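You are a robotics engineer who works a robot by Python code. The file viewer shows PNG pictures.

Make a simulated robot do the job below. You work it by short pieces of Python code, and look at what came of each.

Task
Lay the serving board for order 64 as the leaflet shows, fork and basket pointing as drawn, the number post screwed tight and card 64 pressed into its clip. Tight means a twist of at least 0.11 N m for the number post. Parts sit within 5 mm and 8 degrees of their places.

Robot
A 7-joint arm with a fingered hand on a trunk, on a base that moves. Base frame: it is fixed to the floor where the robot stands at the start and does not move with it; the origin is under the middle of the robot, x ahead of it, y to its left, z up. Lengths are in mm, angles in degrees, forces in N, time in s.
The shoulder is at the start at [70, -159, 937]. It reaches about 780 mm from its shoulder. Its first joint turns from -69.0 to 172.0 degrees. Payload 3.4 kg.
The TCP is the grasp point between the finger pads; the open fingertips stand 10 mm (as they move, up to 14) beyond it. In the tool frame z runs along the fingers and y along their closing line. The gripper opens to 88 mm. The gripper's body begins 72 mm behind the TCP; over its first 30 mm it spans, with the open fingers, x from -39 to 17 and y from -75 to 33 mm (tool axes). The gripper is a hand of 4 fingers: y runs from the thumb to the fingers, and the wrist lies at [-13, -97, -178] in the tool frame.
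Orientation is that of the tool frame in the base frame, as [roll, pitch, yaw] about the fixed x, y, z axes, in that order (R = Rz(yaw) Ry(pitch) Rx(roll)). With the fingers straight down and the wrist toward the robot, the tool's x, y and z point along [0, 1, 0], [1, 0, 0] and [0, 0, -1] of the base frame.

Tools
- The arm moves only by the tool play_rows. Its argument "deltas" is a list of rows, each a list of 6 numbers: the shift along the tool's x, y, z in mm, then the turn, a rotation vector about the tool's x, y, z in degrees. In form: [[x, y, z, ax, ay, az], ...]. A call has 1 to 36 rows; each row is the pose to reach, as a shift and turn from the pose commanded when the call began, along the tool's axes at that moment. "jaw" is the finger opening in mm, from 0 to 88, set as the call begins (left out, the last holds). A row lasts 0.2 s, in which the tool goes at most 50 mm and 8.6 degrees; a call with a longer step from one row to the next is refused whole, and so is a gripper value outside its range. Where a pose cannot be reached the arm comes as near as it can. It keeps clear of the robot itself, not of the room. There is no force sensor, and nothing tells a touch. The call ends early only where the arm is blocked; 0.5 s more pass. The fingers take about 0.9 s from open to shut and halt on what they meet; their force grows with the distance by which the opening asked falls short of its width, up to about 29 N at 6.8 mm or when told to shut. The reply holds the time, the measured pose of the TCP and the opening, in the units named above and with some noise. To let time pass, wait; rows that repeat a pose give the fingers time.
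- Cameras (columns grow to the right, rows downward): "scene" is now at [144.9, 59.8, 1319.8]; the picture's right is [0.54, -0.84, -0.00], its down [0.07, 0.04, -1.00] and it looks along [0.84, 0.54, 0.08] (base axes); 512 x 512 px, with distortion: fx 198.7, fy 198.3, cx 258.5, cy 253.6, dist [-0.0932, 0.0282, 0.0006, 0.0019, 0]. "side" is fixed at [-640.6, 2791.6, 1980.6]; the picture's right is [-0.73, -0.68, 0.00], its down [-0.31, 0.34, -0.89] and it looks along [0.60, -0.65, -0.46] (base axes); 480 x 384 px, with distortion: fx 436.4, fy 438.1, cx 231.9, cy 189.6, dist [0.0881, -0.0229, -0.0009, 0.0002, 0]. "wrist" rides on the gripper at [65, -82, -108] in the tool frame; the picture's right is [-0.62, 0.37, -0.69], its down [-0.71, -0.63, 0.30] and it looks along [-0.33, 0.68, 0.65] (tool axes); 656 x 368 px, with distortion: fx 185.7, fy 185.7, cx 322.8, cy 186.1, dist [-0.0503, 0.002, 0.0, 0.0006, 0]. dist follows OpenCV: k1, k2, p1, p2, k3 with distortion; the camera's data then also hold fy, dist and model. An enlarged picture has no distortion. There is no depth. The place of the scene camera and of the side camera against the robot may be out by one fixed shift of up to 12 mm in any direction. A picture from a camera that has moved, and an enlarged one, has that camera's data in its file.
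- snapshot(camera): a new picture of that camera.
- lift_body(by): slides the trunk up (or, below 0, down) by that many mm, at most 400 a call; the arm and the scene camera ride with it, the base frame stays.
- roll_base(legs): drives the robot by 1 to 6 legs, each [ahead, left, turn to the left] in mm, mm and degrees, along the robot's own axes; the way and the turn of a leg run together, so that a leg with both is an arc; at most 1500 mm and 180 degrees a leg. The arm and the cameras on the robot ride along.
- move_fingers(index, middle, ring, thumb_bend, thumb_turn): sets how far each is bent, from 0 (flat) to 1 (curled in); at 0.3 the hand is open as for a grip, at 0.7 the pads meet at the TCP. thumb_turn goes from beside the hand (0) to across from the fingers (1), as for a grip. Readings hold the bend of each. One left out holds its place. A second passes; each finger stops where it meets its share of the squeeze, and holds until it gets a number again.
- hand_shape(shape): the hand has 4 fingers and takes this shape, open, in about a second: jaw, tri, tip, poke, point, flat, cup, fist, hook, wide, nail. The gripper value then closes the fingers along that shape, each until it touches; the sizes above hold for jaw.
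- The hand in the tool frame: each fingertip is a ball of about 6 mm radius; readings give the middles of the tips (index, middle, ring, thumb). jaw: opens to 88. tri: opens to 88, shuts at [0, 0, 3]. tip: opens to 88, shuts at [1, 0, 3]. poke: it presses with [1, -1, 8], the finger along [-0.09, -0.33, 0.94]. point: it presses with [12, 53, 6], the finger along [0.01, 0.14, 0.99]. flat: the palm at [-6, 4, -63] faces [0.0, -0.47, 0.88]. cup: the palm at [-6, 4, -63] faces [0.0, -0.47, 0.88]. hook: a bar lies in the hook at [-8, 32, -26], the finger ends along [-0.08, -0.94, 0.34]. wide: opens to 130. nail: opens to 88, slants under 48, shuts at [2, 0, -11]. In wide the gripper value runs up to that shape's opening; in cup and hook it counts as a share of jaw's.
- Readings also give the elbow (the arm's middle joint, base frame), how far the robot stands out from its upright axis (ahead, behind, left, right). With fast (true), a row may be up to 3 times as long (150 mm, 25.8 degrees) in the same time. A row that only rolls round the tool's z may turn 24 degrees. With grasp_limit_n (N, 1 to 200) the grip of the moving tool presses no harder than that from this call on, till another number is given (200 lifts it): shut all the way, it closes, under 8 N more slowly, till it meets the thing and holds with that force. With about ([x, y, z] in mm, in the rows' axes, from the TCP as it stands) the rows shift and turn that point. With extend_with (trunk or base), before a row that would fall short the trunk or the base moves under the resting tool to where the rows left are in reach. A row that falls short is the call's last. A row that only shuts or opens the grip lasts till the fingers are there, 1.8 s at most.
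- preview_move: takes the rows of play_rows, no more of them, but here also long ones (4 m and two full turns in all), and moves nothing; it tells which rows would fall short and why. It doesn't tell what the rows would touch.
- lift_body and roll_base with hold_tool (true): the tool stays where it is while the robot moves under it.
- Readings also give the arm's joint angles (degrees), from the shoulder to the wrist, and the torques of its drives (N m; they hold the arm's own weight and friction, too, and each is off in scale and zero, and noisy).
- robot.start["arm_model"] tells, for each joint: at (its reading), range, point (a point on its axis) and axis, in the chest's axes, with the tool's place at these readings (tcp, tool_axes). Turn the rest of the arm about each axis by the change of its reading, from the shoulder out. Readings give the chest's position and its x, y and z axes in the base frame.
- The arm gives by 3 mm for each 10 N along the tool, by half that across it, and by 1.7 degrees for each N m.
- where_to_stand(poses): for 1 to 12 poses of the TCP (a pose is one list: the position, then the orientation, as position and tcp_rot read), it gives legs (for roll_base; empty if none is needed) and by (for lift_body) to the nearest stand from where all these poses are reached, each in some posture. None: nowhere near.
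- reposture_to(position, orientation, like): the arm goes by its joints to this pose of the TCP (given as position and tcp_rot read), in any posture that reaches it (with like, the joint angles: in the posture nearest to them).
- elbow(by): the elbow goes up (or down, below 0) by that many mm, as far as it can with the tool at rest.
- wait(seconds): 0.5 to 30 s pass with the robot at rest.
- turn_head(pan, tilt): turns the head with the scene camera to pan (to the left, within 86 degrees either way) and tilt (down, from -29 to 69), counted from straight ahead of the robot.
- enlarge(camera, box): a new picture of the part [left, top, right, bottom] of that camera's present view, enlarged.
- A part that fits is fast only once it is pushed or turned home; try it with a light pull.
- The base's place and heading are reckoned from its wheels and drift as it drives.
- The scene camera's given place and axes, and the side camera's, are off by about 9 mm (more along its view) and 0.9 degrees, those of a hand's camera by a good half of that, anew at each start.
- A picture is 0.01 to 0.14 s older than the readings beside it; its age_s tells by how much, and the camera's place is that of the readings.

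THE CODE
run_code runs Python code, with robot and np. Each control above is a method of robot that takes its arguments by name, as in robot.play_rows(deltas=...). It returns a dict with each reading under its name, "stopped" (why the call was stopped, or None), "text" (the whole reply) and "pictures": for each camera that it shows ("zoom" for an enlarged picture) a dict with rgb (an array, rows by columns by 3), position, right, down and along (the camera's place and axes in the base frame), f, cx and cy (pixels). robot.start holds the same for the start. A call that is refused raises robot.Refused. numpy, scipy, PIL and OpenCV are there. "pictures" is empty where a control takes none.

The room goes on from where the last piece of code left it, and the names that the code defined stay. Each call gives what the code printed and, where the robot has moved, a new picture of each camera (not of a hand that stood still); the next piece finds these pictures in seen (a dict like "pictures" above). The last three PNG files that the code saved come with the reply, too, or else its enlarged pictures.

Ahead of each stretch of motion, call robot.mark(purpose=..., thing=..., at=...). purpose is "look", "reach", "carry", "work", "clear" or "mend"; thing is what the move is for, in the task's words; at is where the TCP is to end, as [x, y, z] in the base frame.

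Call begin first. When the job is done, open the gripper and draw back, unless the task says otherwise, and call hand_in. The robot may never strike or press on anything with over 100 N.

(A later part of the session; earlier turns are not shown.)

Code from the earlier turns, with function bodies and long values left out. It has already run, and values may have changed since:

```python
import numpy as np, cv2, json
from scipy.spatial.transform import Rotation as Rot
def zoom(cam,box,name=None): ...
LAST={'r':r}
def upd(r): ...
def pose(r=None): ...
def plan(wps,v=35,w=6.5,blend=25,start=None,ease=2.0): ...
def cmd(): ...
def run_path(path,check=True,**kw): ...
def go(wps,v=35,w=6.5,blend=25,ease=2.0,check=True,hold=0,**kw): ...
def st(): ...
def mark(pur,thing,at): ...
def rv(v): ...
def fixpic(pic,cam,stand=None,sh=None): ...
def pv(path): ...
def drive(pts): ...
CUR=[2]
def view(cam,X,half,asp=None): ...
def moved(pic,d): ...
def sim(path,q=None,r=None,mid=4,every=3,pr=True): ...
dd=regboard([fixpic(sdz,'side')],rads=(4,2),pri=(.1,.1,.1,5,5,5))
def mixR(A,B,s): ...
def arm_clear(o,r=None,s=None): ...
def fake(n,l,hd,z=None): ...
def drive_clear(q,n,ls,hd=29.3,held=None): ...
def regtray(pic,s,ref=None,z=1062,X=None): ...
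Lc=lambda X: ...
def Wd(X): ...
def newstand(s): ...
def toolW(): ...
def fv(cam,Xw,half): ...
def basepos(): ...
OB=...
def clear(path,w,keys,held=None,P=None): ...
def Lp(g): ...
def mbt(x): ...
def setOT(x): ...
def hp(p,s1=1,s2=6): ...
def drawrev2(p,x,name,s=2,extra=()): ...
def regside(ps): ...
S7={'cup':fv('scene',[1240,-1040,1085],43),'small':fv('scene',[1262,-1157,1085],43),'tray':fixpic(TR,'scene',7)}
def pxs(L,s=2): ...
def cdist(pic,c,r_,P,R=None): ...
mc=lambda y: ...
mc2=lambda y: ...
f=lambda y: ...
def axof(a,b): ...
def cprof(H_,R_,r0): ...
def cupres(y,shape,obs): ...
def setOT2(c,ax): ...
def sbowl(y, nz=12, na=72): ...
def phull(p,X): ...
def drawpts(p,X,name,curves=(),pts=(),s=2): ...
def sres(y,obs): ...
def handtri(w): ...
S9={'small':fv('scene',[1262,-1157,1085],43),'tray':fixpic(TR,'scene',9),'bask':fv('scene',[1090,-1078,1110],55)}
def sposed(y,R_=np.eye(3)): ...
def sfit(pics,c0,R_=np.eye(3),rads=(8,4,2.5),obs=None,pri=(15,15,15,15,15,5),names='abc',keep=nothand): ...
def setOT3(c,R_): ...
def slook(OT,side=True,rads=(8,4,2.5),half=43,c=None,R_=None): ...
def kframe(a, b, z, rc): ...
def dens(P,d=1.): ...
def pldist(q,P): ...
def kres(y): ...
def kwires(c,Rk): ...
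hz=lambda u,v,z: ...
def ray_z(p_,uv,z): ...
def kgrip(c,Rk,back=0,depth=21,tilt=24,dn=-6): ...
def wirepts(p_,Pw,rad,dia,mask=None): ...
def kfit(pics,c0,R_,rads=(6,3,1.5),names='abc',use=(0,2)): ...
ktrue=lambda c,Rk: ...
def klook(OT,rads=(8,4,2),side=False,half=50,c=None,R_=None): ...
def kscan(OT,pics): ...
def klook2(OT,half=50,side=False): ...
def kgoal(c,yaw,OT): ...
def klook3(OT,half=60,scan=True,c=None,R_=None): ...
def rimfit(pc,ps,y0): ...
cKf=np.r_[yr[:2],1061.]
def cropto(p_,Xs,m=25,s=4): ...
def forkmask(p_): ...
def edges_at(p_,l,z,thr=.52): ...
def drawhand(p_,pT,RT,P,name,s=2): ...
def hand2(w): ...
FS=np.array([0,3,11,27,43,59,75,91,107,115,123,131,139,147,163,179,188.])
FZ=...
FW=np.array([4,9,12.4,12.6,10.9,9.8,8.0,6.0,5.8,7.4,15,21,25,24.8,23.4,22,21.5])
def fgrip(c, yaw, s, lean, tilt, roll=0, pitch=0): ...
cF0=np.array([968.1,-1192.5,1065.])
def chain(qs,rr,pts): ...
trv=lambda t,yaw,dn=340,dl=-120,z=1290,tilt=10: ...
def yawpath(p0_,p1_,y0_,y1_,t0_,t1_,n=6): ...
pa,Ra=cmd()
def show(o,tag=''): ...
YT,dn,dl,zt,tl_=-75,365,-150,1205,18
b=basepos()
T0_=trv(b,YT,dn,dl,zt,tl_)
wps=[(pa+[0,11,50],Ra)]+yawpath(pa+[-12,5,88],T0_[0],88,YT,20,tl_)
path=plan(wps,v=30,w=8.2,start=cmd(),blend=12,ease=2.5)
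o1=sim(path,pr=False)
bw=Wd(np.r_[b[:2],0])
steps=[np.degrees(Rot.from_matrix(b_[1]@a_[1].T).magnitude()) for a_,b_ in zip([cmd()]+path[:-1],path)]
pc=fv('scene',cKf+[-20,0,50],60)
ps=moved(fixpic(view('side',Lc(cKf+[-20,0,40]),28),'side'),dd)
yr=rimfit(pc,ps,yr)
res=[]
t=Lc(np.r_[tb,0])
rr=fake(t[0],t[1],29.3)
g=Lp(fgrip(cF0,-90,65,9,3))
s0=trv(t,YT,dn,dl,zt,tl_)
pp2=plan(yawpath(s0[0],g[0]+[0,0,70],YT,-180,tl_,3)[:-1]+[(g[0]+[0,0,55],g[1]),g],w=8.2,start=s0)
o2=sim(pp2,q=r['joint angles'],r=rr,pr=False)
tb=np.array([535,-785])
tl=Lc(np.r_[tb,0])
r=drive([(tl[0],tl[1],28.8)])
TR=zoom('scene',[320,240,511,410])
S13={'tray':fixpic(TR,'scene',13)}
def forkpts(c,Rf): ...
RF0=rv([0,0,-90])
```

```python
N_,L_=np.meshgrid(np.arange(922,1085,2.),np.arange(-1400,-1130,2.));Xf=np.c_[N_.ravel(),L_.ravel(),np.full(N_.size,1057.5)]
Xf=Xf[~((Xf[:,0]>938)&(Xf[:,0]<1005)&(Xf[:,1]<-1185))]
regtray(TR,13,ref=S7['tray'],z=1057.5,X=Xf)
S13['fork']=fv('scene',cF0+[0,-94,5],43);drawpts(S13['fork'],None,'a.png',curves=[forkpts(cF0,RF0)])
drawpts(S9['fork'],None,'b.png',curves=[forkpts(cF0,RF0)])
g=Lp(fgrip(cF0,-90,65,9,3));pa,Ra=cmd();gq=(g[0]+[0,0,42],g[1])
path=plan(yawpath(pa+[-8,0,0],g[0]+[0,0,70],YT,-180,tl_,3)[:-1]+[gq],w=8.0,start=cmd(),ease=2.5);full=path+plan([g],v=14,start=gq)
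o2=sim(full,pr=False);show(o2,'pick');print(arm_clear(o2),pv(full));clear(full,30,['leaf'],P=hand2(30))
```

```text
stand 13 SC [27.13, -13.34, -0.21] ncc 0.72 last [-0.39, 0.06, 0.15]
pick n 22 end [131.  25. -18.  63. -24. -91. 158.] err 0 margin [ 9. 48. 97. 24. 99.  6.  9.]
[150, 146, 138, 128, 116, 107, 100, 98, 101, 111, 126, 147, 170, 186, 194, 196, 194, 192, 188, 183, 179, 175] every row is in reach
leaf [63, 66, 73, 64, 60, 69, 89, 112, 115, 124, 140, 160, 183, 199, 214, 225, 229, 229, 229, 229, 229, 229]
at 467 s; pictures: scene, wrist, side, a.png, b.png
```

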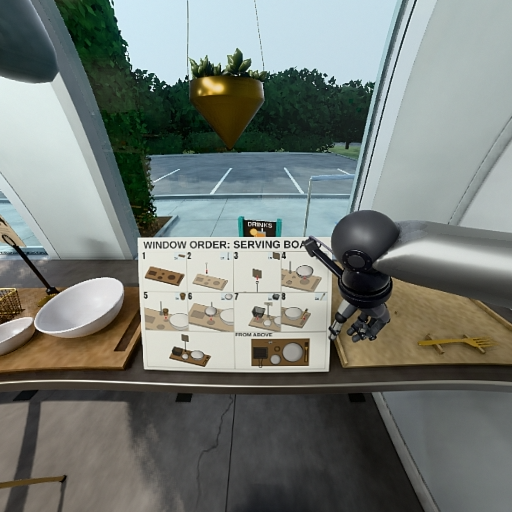

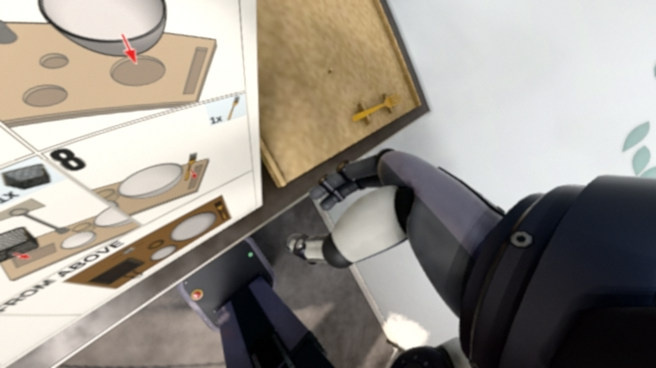

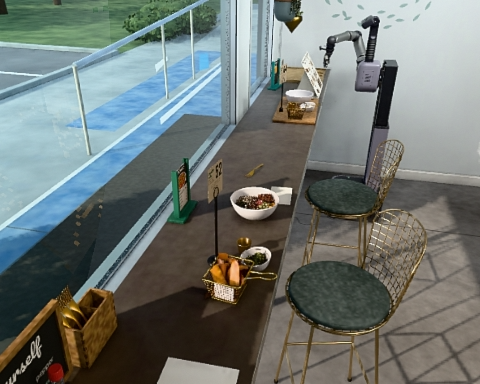

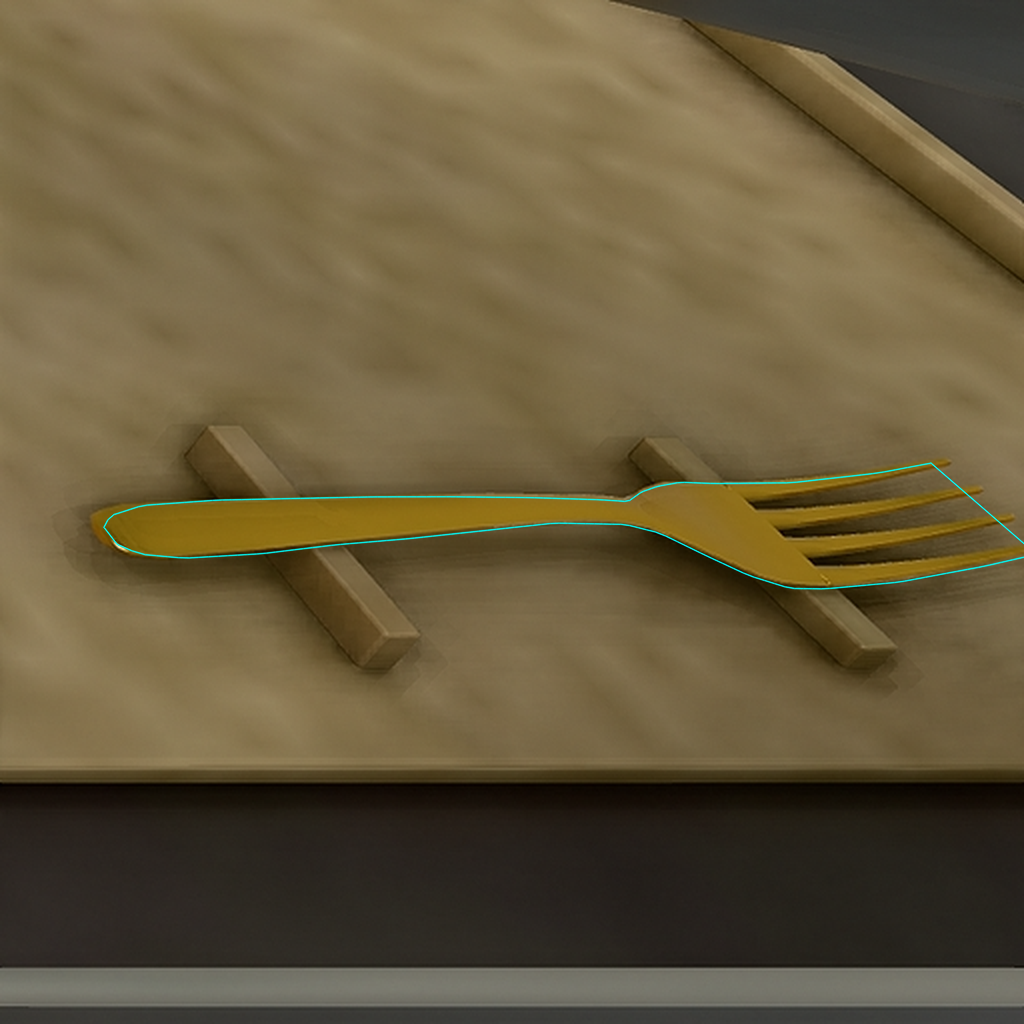

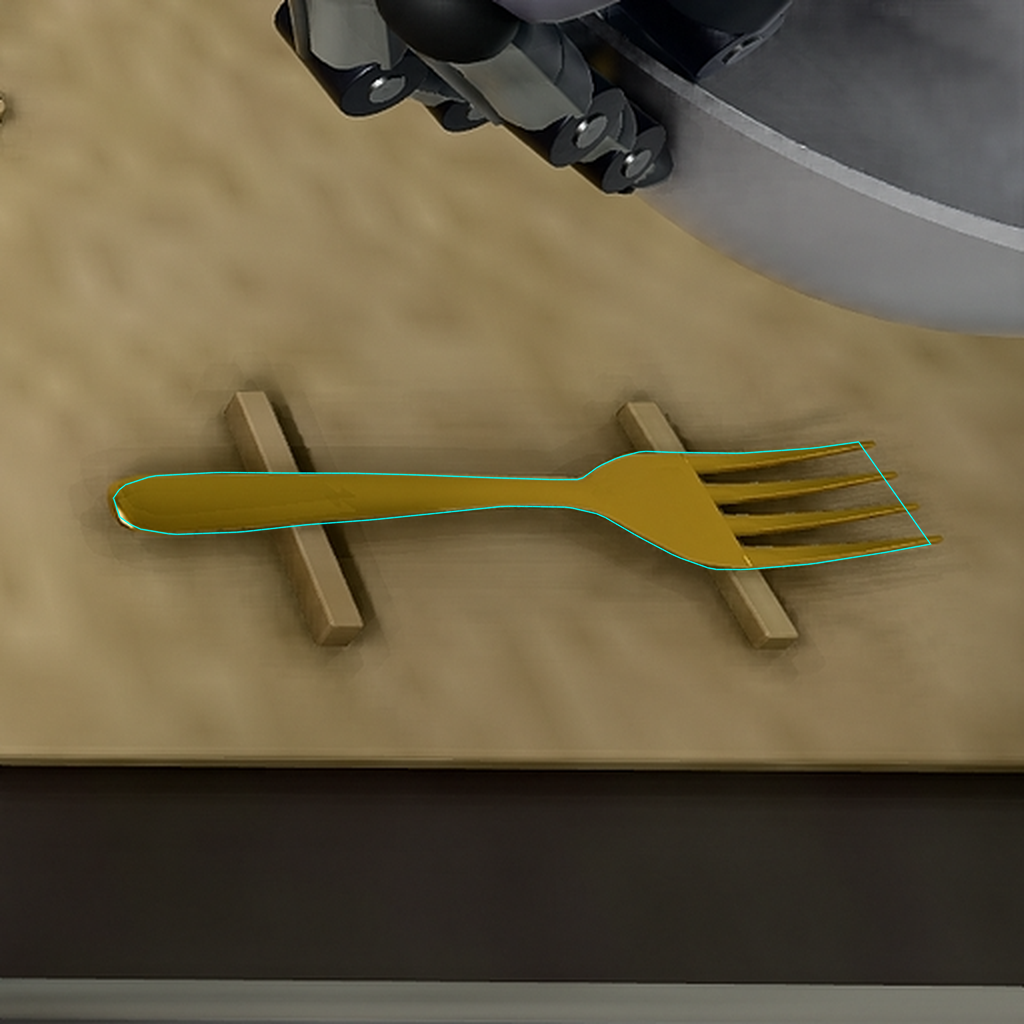

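```python
import inspect
print(CUR, toolW())
print(len(path),len(full))
print(path[0],path[-1],full[-1])
```

```text
[13] (array([ 905.7, -941.6, 1204.8]), array([[ 1. ,  0.2, -0.1],
       [ 0.3, -0.9,  0.3],
       [-0. , -0.3, -1. ]]))
17 22
(array([ 889.3, -920. , 1204. ]), array([[ 1. ,  0.2, -0.1],
       [ 0.2, -0.9,  0.3],
       [-0. , -0.3, -1. ]])) (array([  952.4, -1230.7,  1118.8]), array([[ 0. , -1. ,  0.1],
       [-1. , -0. , -0.2],
       [ 0.2, -0.1, -1. ]])) (array([  952.4, -1230.7,  1076.8]), array([[ 0. , -1. ,  0.1],
       [-1. , -0. , -0.2],
       [ 0.2, -0.1, -1. ]]))
at 467 s; pictures: none, as the robot has not moved
```

```python
print(FS,FZ,FW)
print(gq[0],g[0])
for tl in (3,8,12,16):
    g_=Lp(fgrip(cF0,-90,65,9,tl))
    print(tl,g_[0],g_[1][:,1],g_[1][:,2])
    dR_=g_[1]@g[1].T
    n_=len(full);pp=[(p_,mixR(np.eye(3),dR_,min(1,(i+1)/len(path)))@R_) for i,(p_,R_) in enumerate(full)]
    print(pv(pp)[:200])
    try: show(sim(pp))
    except Exception as e: print(e)
```

```text
[  0.   3.  11.  27.  43.  59.  75.  91. 107. 115. 123. 131. 139. 147.
 163. 179. 188.] [ 2.3  2.6  3.8  5.5  7.3  8.6  9.9 11.  10.2  8.2  5.8  3.2  1.6  1.2
  2.4  7.  11. ] [ 4.   9.  12.4 12.6 10.9  9.8  8.   6.   5.8  7.4 15.  21.  25.  24.8
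 23.4 22.  21.5]
[  952.4 -1230.7  1118.8] [  952.4 -1230.7  1076.8]
3 [  952.4 -1230.7  1076.8] [-1.  -0.  -0.1] [ 0.1 -0.2 -1. ]
every row is in reach
0 [159.  46.  50. 120. -59. -99. 131.] 0.0 el [  685. -1115.  1403.] wr [ 868. -886. 1403.]
3 [ 161.   51.   43.  118.  -63. -105.  143.] 0.0 el [  678. -1135.  1386.] wr [ 887. -929. 1390.]
6 [ 161.   52.   33.  110.  -65. -108.  152.] 0.0 el [  676. -1141.  1379.] wr [ 926. -986. 1375.]
9 [ 160.   48.   20.   97.  -62. -108.  158.] 0.0 el [  687. -1130.  1387.] wr [  970. -1056.  1360.]
12 [ 151.   40.    7.   77.  -51. -106.  159.] 0.0 el [  723. -1106.  1390.] wr [ 1011. -1138.  1342.]
15 [ 138.   33.   -4.   62.  -40. -101.  163.] 0.0 el [  771. -1083.  1368.] wr [ 1038. -1186.  1301.]
18 [135.  28. -12.  61. -32. -97. 161.] 0.0 el [  786. -1067.  1366.] wr [ 1040. -1189.  1283.]
21 [131.  25. -18.  63. -24. -91. 158.] 0.0 el [  801. -1053.  1358.] wr [ 1040. -1189.  1255.]
 n 22 end [131.  25. -18.  63. -24. -91. 158.] err 0 margin [ 9. 48. 97. 24. 99.  6.  9.]
8 [  952.1 -1230.7  1076.8] [-1.  -0.  -0.1] [ 0.1 -0.2 -1. ]
every row is in reach
0 [160.  46.  50. 120. -59. -99. 131.] 0.0 el [  685. -1116.  1403.] wr [ 867. -886. 1403.]
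3 [ 161.   52.   44.  119.  -64. -105.  143.] 0.0 el [  676. -1137.  1384.] wr [ 883. -929. 1390.]
6 [ 162.   54.   34.  112.  -67. -108.  154.] 0.0 el [  673. -1147.  1373.] wr [ 919. -986. 1376.]
9 [ 161.   52.   22.   99.  -65. -108.  160.] 0.0 el [  679. -1141.  1377.] wr [  959. -1056.  1362.]
12 [ 154.   45.   10.   80.  -55. -105.  162.] 0.0 el [  708. -1121.  1385.] wr [  998. -1138.  1346.]
15 [143.  37.  -1.  67. -45. -98. 167.] 0.0 el [  750. -1098.  1375.] wr [ 1022. -1185.  1307.]
18 [141.  32. -10.  67. -36. -92. 164.] 0.0 el [  765. -1079.  1378.] wr [ 1023. -1188.  1290.]
21 [137.  27. -17.  69. -28. -86. 161.] 0.0 el [  782. -1063.  1373.] wr [ 1023. -1188.  1262.]
 n 22 end [137.  27. -17.  69. -28. -86. 161.] err 0 margin [ 8. 50. 97. 24. 97.  6.  5.]
12 [  952.  -1230.7  1076.8] [-1.  -0.  -0.2] [ 0.2 -0.2 -1. ]
every row is in reach
0 [160.  46.  50. 120. -59. -99. 132.] 0.0 el [  685. -1116.  1403.] wr [ 867. -886. 1403.]
3 [ 161.   53.   44.  120.  -64. -105.  144.] 0.0 el [  675. -1139.  1382.] wr [ 880. -929. 1390.]
6 [ 162.   56.   35.  113.  -68. -108.  155.] 0.0 el [  670. -1151.  1368.] wr [ 913. -986. 1376.]
9 [ 162.   55.   24.  101.  -67. -108.  162.] 0.0 el [  673. -1150.  1368.] wr [  951. -1056.  1363.]
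12 [ 157.   49.   13.   83.  -59. -104.  165.] 0.0 el [  695. -1134.  1377.] wr [  988. -1137.  1349.]
15 [147.  36.  -5.  72. -43. -93. 167.] 0.0 el [  741. -1095.  1387.] wr [ 1010. -1184.  1311.]
18 [144.  30. -14.  72. -34. -86. 164.] 0.0 el [  756. -1075.  1390.] wr [ 1010. -1188.  1294.]
21 [140.  26. -20.  73. -25. -80. 160.] 0.0 el [  775. -1058.  1386.] wr [ 1010. -1188.  1267.]
 n 22 end [140.  26. -20.  73. -25. -80. 160.] err 0 margin [ 8. 49. 97. 23. 96.  6.  5.]
16 [  951.8 -1230.7  1076.7] [-1.  -0.  -0.3] [ 0.3 -0.1 -0.9]
every row is in reach
0 [160.  46.  50. 120. -60. -99. 132.] 0.0 el [  684. -1116.  1403.] wr [ 866. -886. 1403.]
3 [ 161.   53.   44.  121.  -65. -104.  144.] 0.0 el [  673. -1141.  1380.] wr [ 876. -929. 1390.]
6 [ 162.   57.   36.  114.  -69. -108.  156.] 0.0 el [  667. -1155.  1363.] wr [ 907. -986. 1376.]
9 [ 162.   58.   26.  103.  -70. -108.  163.] 0.0 el [  668. -1158.  1358.] wr [  943. -1056.  1364.]
12 [ 159.   53.   16.   86.  -63. -105.  167.] 0.0 el [  684. -1148.  1366.] wr [  977. -1137.  1351.]
15 [151.  34. -10.  76. -40. -87. 166.] 0.0 el [  732. -1090.  1399.] wr [  997. -1184.  1315.]
18 [147.  28. -17.  76. -31. -80. 163.] 0.0 el [  749. -1069.  1402.] wr [  996. -1187.  1298.]
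21 [142.  24. -23.  78. -22. -74. 159.] 0.0 el [  769. -1051.  1397.] wr [  996. -1187.  1270.]
 n 22 end [142.  24. -23.  78. -22. -74. 159.] err 0 margin [ 7. 47. 97. 23. 94.  6.  5.]
at 467 s; pictures: scene, wrist, side
```

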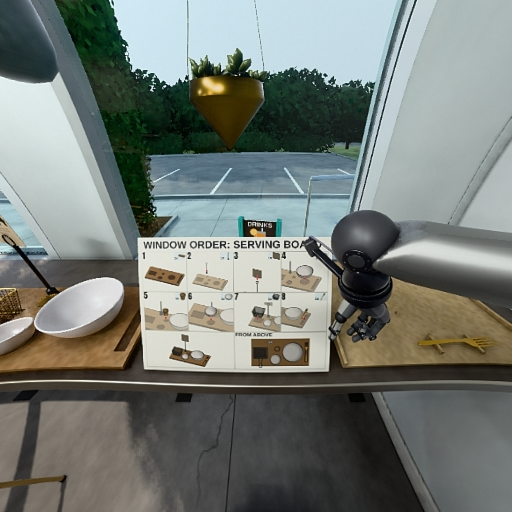

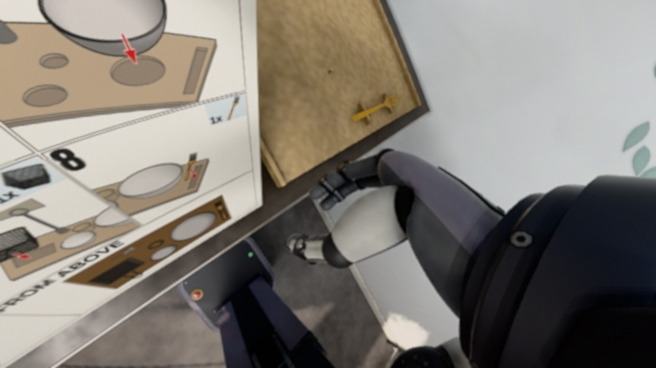

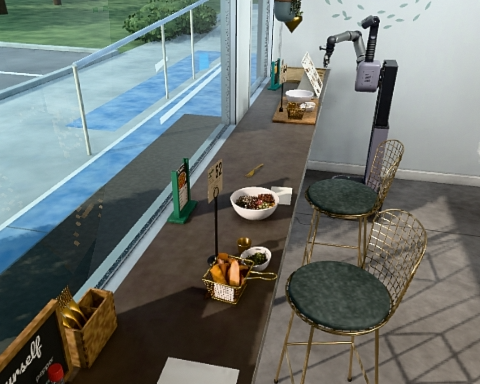

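```python
g_=Lp(fgrip(cF0,-90,65,9,7));dR_=g_[1]@g[1].T
path2=[(p_+(g_[0]-g[0])*(i+1)/len(path),mixR(np.eye(3),dR_,(i+1)/len(path))@R_) for i,(p_,R_) in enumerate(path)]
clear(path2,30,['leaf'],P=hand2(30))
print(pv(path2)[:100])
g=g_
mark('reach','fork',g[0])
run_path(path2,jaw=28);st()
print(pose()[0]-cmd()[0], LAST['r']['joint angles'])
pT,RT=toolW()
tips=np.array(LAST['r'][[k for k in LAST['r'] if 'tip' in k][0]]);print([k for k in LAST['r']]);print(tips)
pw=fv('wrist',cF0+[0,-80,9],70)
drawpts(pw,None,'a.png',curves=[Lc(forkpts(cF0,RF0))])
ps=fv('scene',cF0+[0,-80,25],50)
drawpts(ps,None,'b.png',curves=[Lc(forkpts(cF0,RF0))])
```

```text
leaf [63, 66, 73, 66, 63, 72, 91, 116, 120, 129, 143, 163, 185, 200, 215, 225, 228]
every row is in reach
t 471.4 TCP [  955.  -1232.2  1118.9] ypr [-178.6    7.     8.9] w 27.3 q [141.8, 33.9, -5.6, 65.5, -40.4, -97.0, 165.4] elbow [  758.3 -1085.8  1373.8] base [ 524.  -766.3] 29.3 trunk 6.0
[ 2.8 -1.5  0.1] [141.8, 33.9, -5.6, 65.5, -40.4, -97.0, 165.4]
['stopped', 'text', 'time', 'position', 'tcp_rot', 'width', 'shape', 'bend', 'fingertips', 'joint angles', 'joint torques', 'elbow', "joints allow a turn about the tool's z of", 'trunk travel left (down, up)', 'robot x, y, heading', 'stands out', 'chest position', 'chest axes', 'head pan, tilt', 'pictures']
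[[  7.3  20.6   2.9]
 [ -7.9  18.7   3.9]
 [-21.4  -6.6 -46.4]
 [  0.1 -21.2   3.2]]
at 471 s; pictures: scene, wrist, side, a.png, b.png
```

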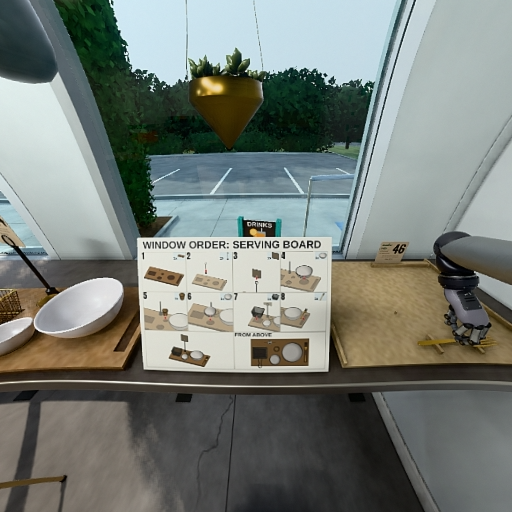

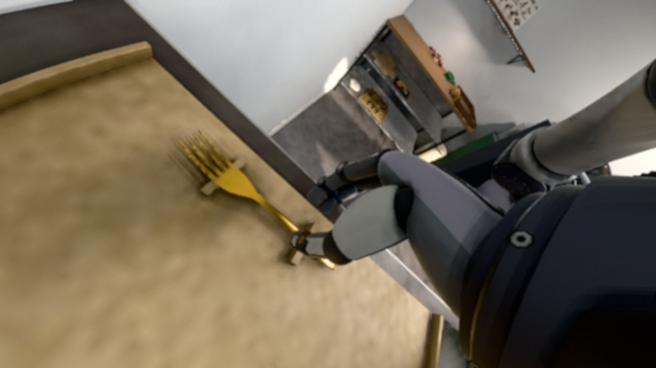

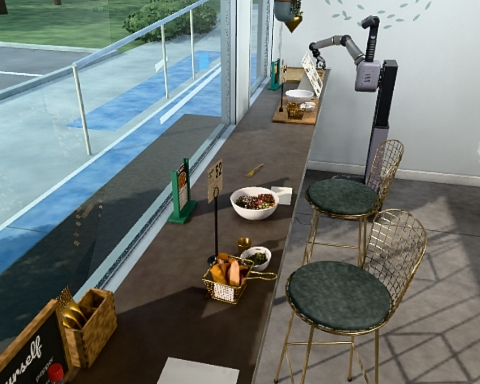

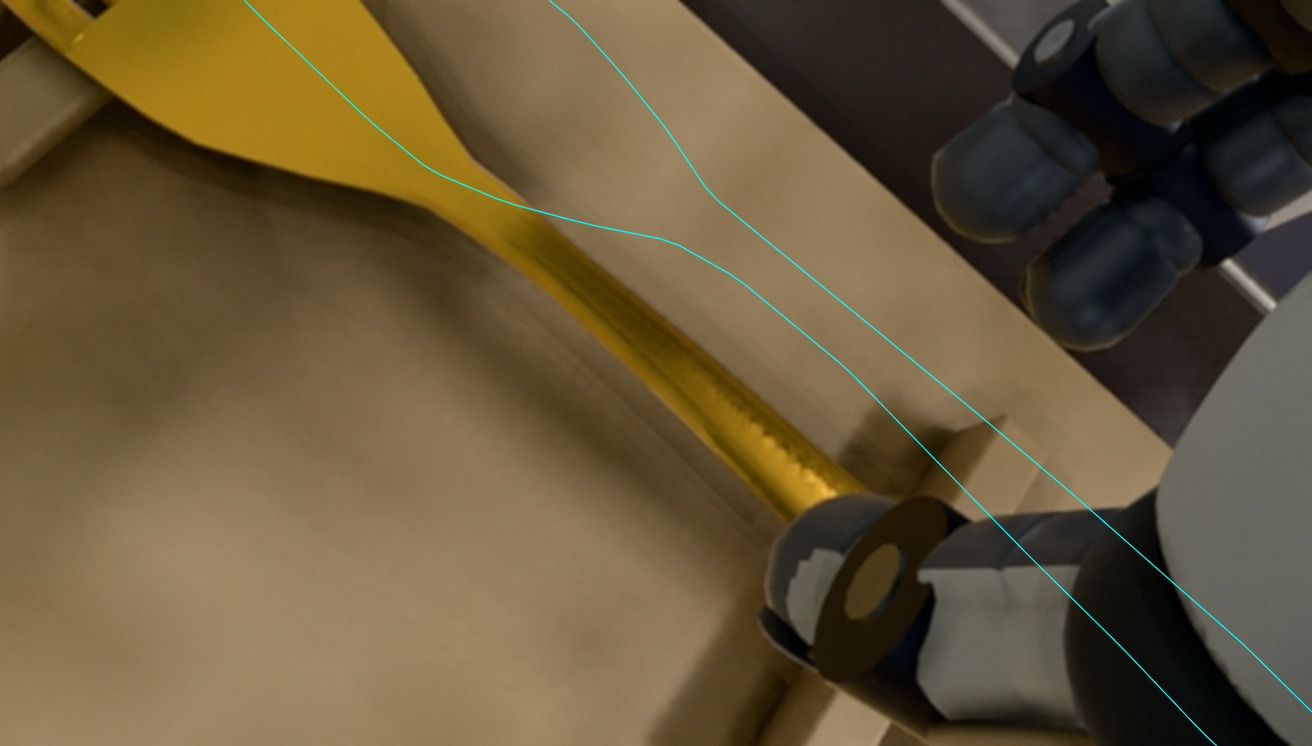

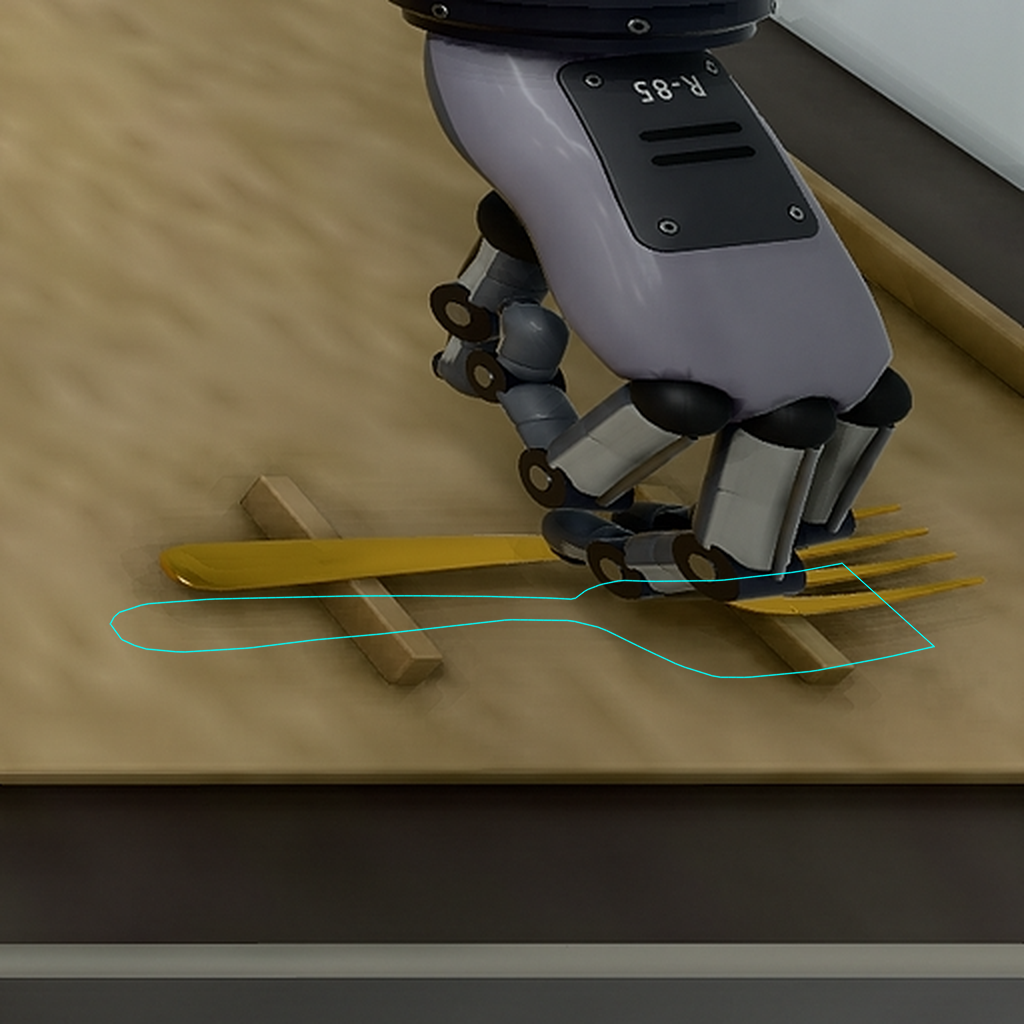

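```python
drawpts(pw,None,'a.png',curves=[forkpts(cF0,RF0)],pts=[tips@RT.T+pT])
drawpts(ps,None,'b.png',curves=[forkpts(cF0,RF0)],pts=[tips@RT.T+pT])
```

```text
at 471 s; pictures: a.png, b.png
```

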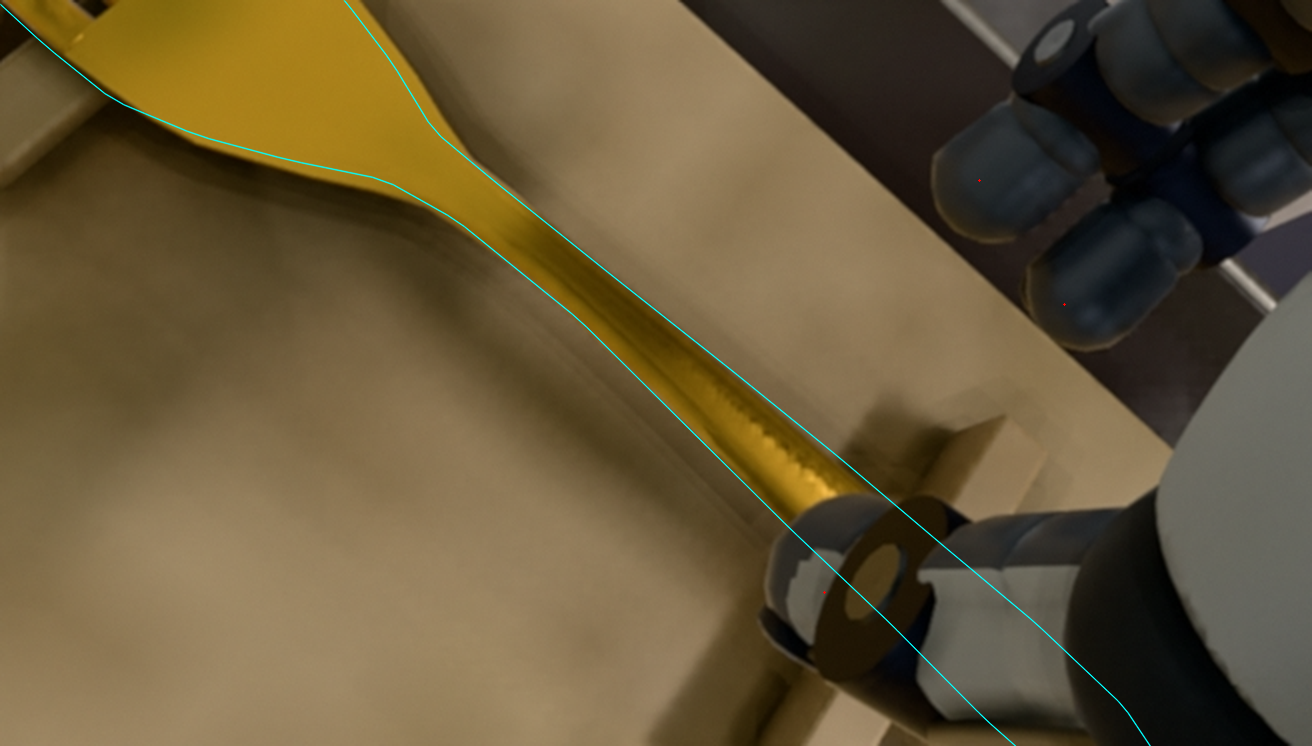

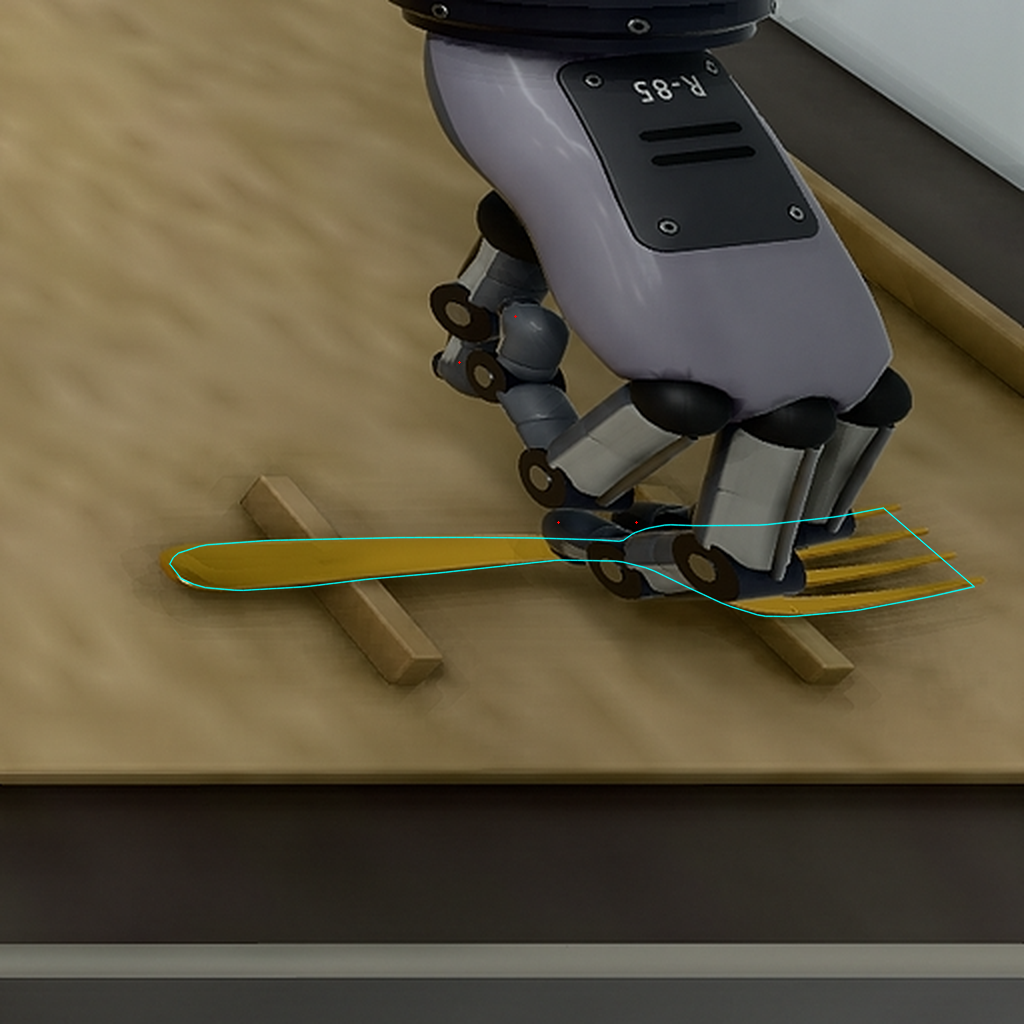

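```python
go([(g[0]+[-0.8,0.5,0],g[1])],v=14,w=4)
print(pose()[0]-g[0], np.degrees(Rot.from_matrix(pose()[1]@g[1].T).as_rotvec()))
pT,RT=toolW();tips=np.array(LAST['r']['fingertips']);print((tips@RT.T+pT))
pw=fv('wrist',cF0+[0,-75,9],40)
drawpts(pw,None,'a.png',curves=[forkpts(cF0,RF0)],pts=[tips@RT.T+pT])
ps=fv('scene',cF0+[0,-70,12],36)
drawpts(ps,None,'b.png',curves=[forkpts(cF0,RF0)],pts=[tips@RT.T+pT])
```

```text
t 473.0 TCP [  953.2 -1231.6  1075.9] ypr [-178.6    7.     8.9] w 27.3 q [137.6, 30.1, -12.2, 68.5, -33.1, -88.5, 163.8] elbow [  778.4 -1072.8  1369.4] base [ 524.  -766.3] 29.3 trunk 6.0
[ 1.  -1.  -0.9] [ 0.2 -0.1  0.1]
[[  948.7 -1266.1  1071.7]
 [  950.7 -1251.2  1068.6]
 [  969.5 -1229.7  1118.9]
 [  990.2 -1258.2  1075.4]]
at 473 s; pictures: scene, wrist, side, a.png, b.png
```

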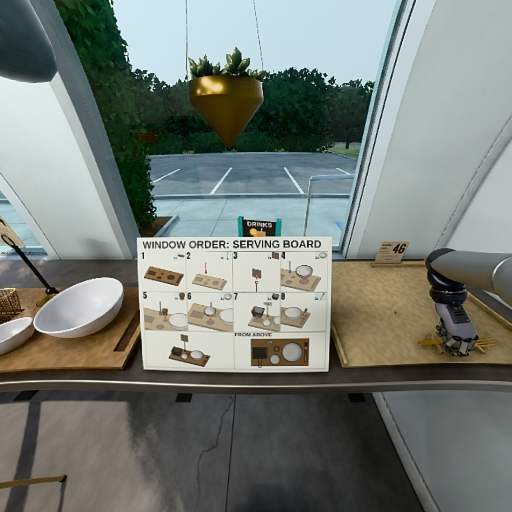

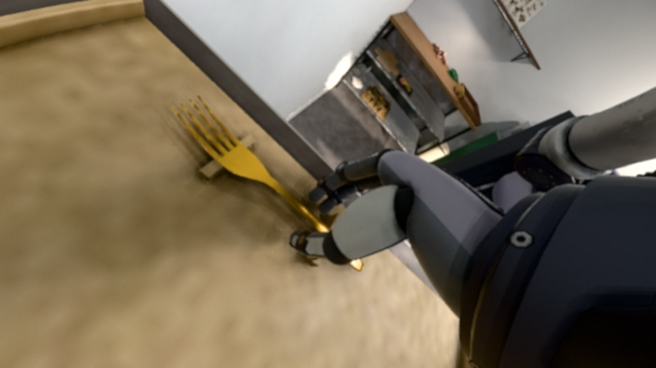

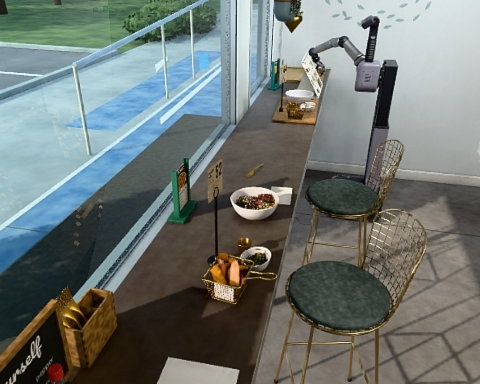

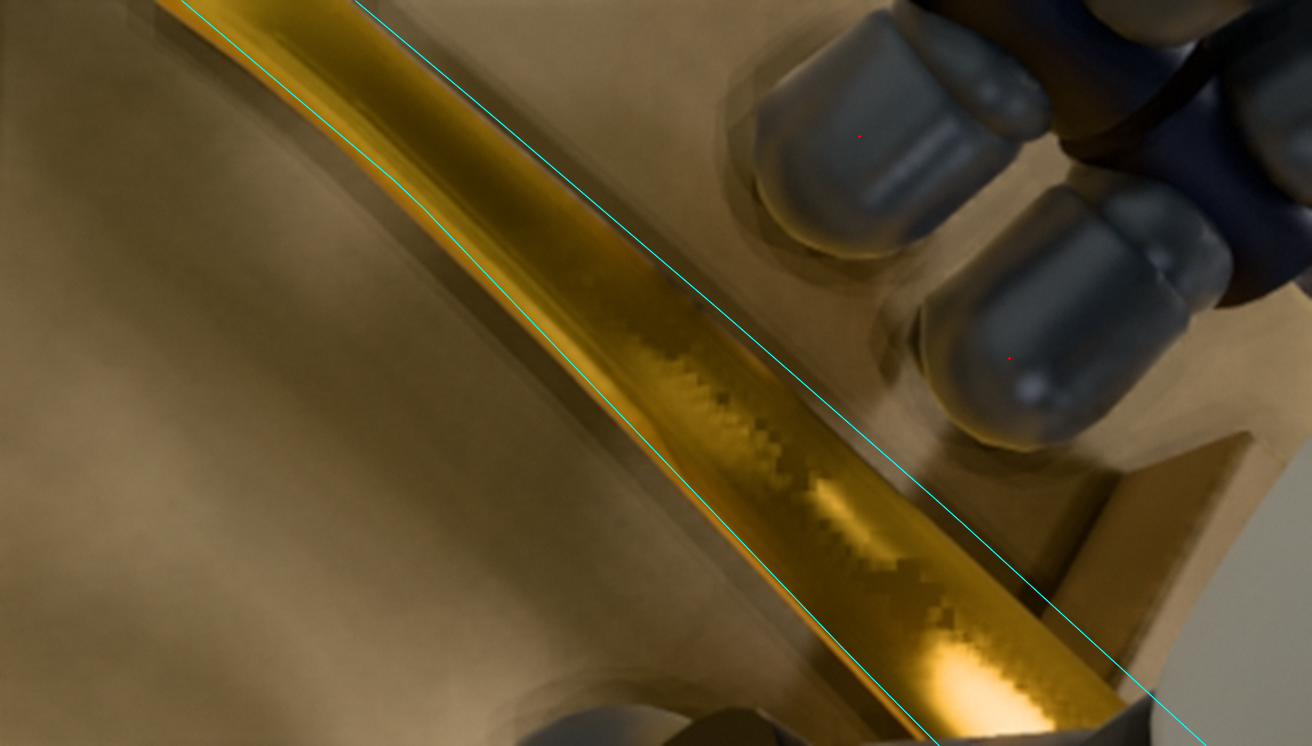

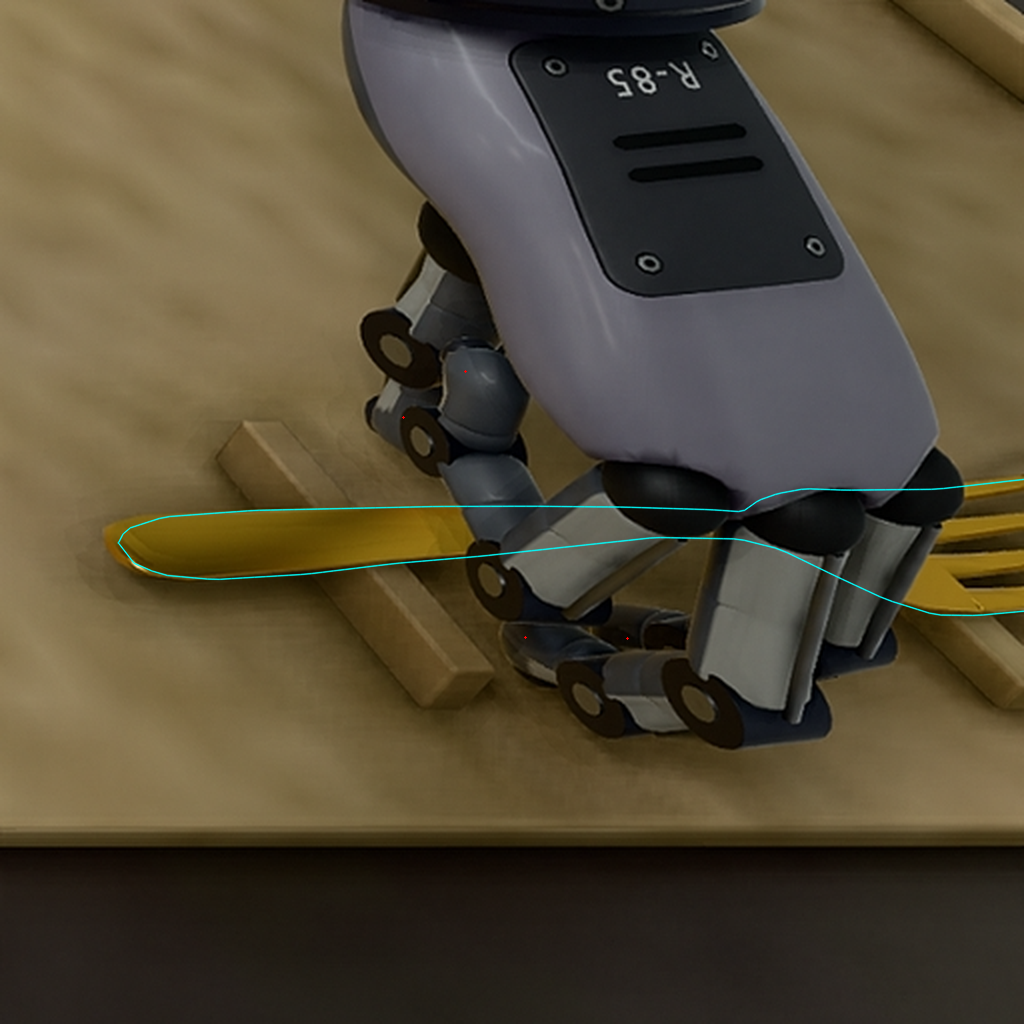

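```python
p_,R_=cmd()
run_path([(p_+[-0.6,0,1.2],R_)],jaw=18)
r=upd(robot.play_rows(deltas=[[0]*6],jaw=0,grasp_limit_n=7));st()
print(r['width'],r['bend'])
pT,RT=toolW();tips=np.array(LAST['r']['fingertips']);print(tips,(tips@RT.T+pT))
pw=fv('wrist',cF0+[0,-95,9],110)
drawpts(pw,None,'a.png',curves=[forkpts(cF0,RF0)],pts=[tips@RT.T+pT])
ps=fv('scene',cF0+[0,-90,12],44)
drawpts(ps,None,'b.png',curves=[forkpts(cF0,RF0)],pts=[tips@RT.T+pT])
```

```text
t 474.6 TCP [  952.3 -1231.8  1077.9] ypr [-178.5    7.     8.9] w 10.5 q [137.9, 30.1, -12.3, 68.7, -33.1, -88.6, 163.8] elbow [  775.9 -1073.7  1372.3] base [ 524.  -766.3] 29.3 trunk 6.0
10.5 [0.67, 0.63, 0.95, 0.62, 1.0]
[[  8.    4.7   3.1]
 [ -8.3  14.4   3.4]
 [-20.9  -6.1 -46.2]
 [ -0.4 -14.5   1.8]] [[  963.6 -1266.7  1075.5]
 [  954.  -1250.8  1071.5]
 [  968.1 -1230.4  1120.8]
 [  982.5 -1257.8  1077.8]]
at 475 s; pictures: scene, wrist, side, a.png, b.png
```

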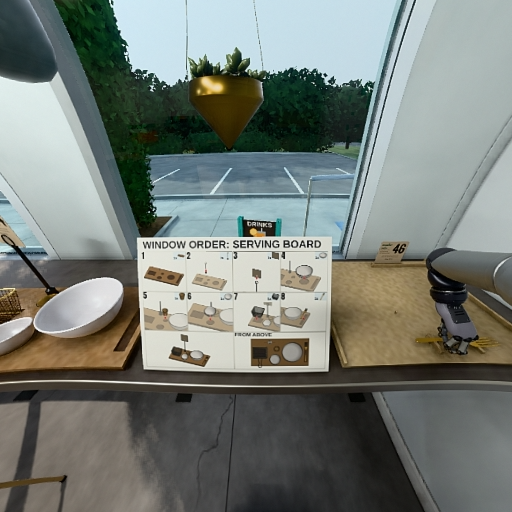

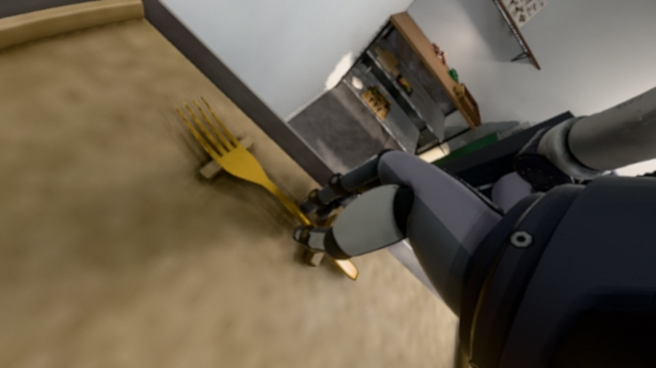

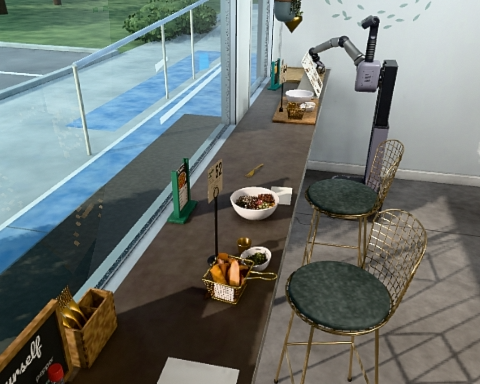

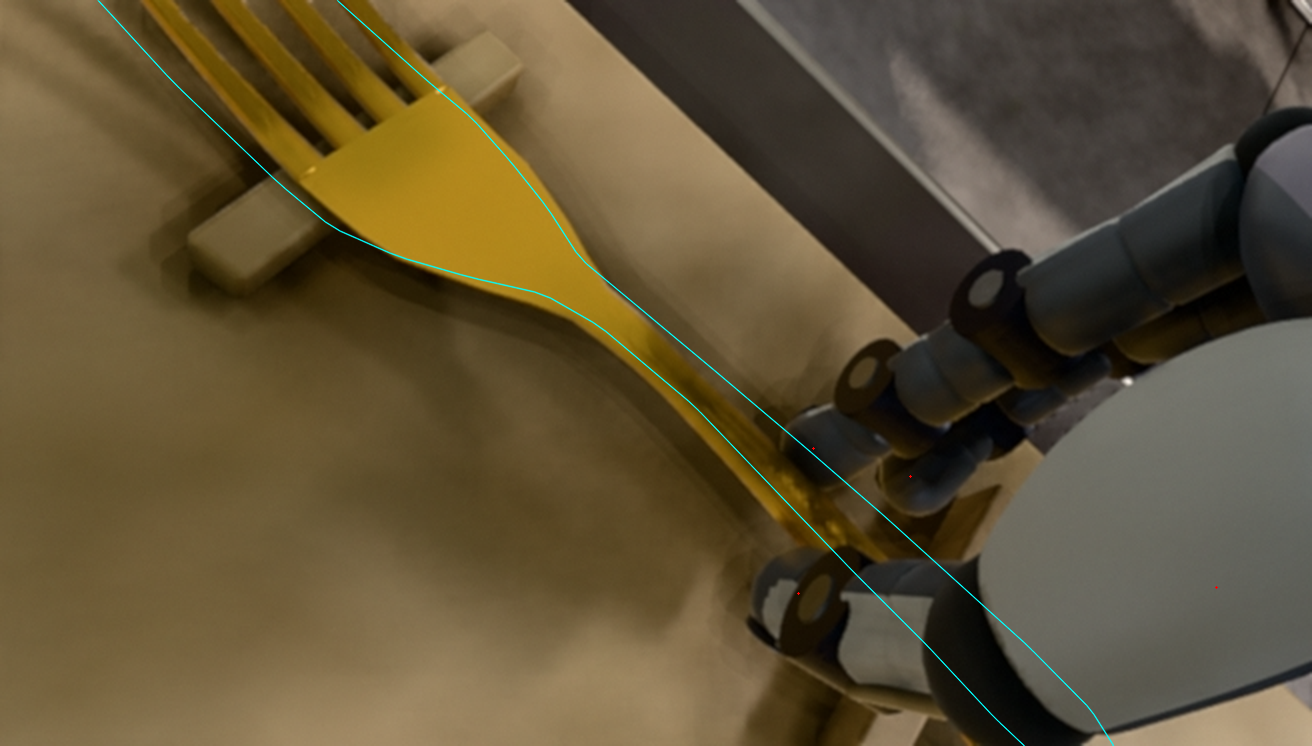

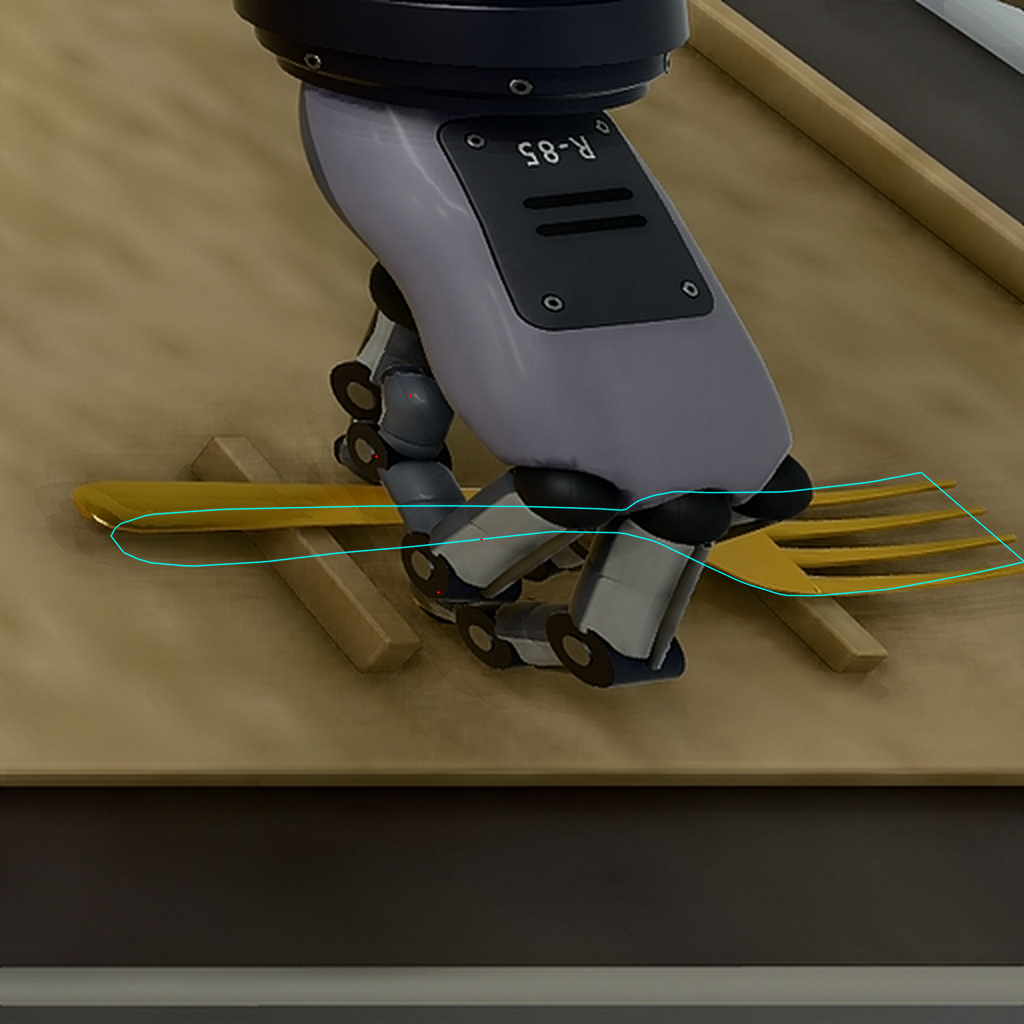

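```python
r=robot.snapshot(camera='wrist');print(r['text'][:1500])
pw=fv('wrist',(tips@RT.T+pT)[1],22)
drawpts(pw,None,'a.png',pts=[tips@RT.T+pT])
ps=fv('scene',(tips@RT.T+pT)[1],16)
drawpts(ps,None,'b.png',pts=[tips@RT.T+pT])
```

```text
taken
at 475 s; pictures: a.png, b.png
```

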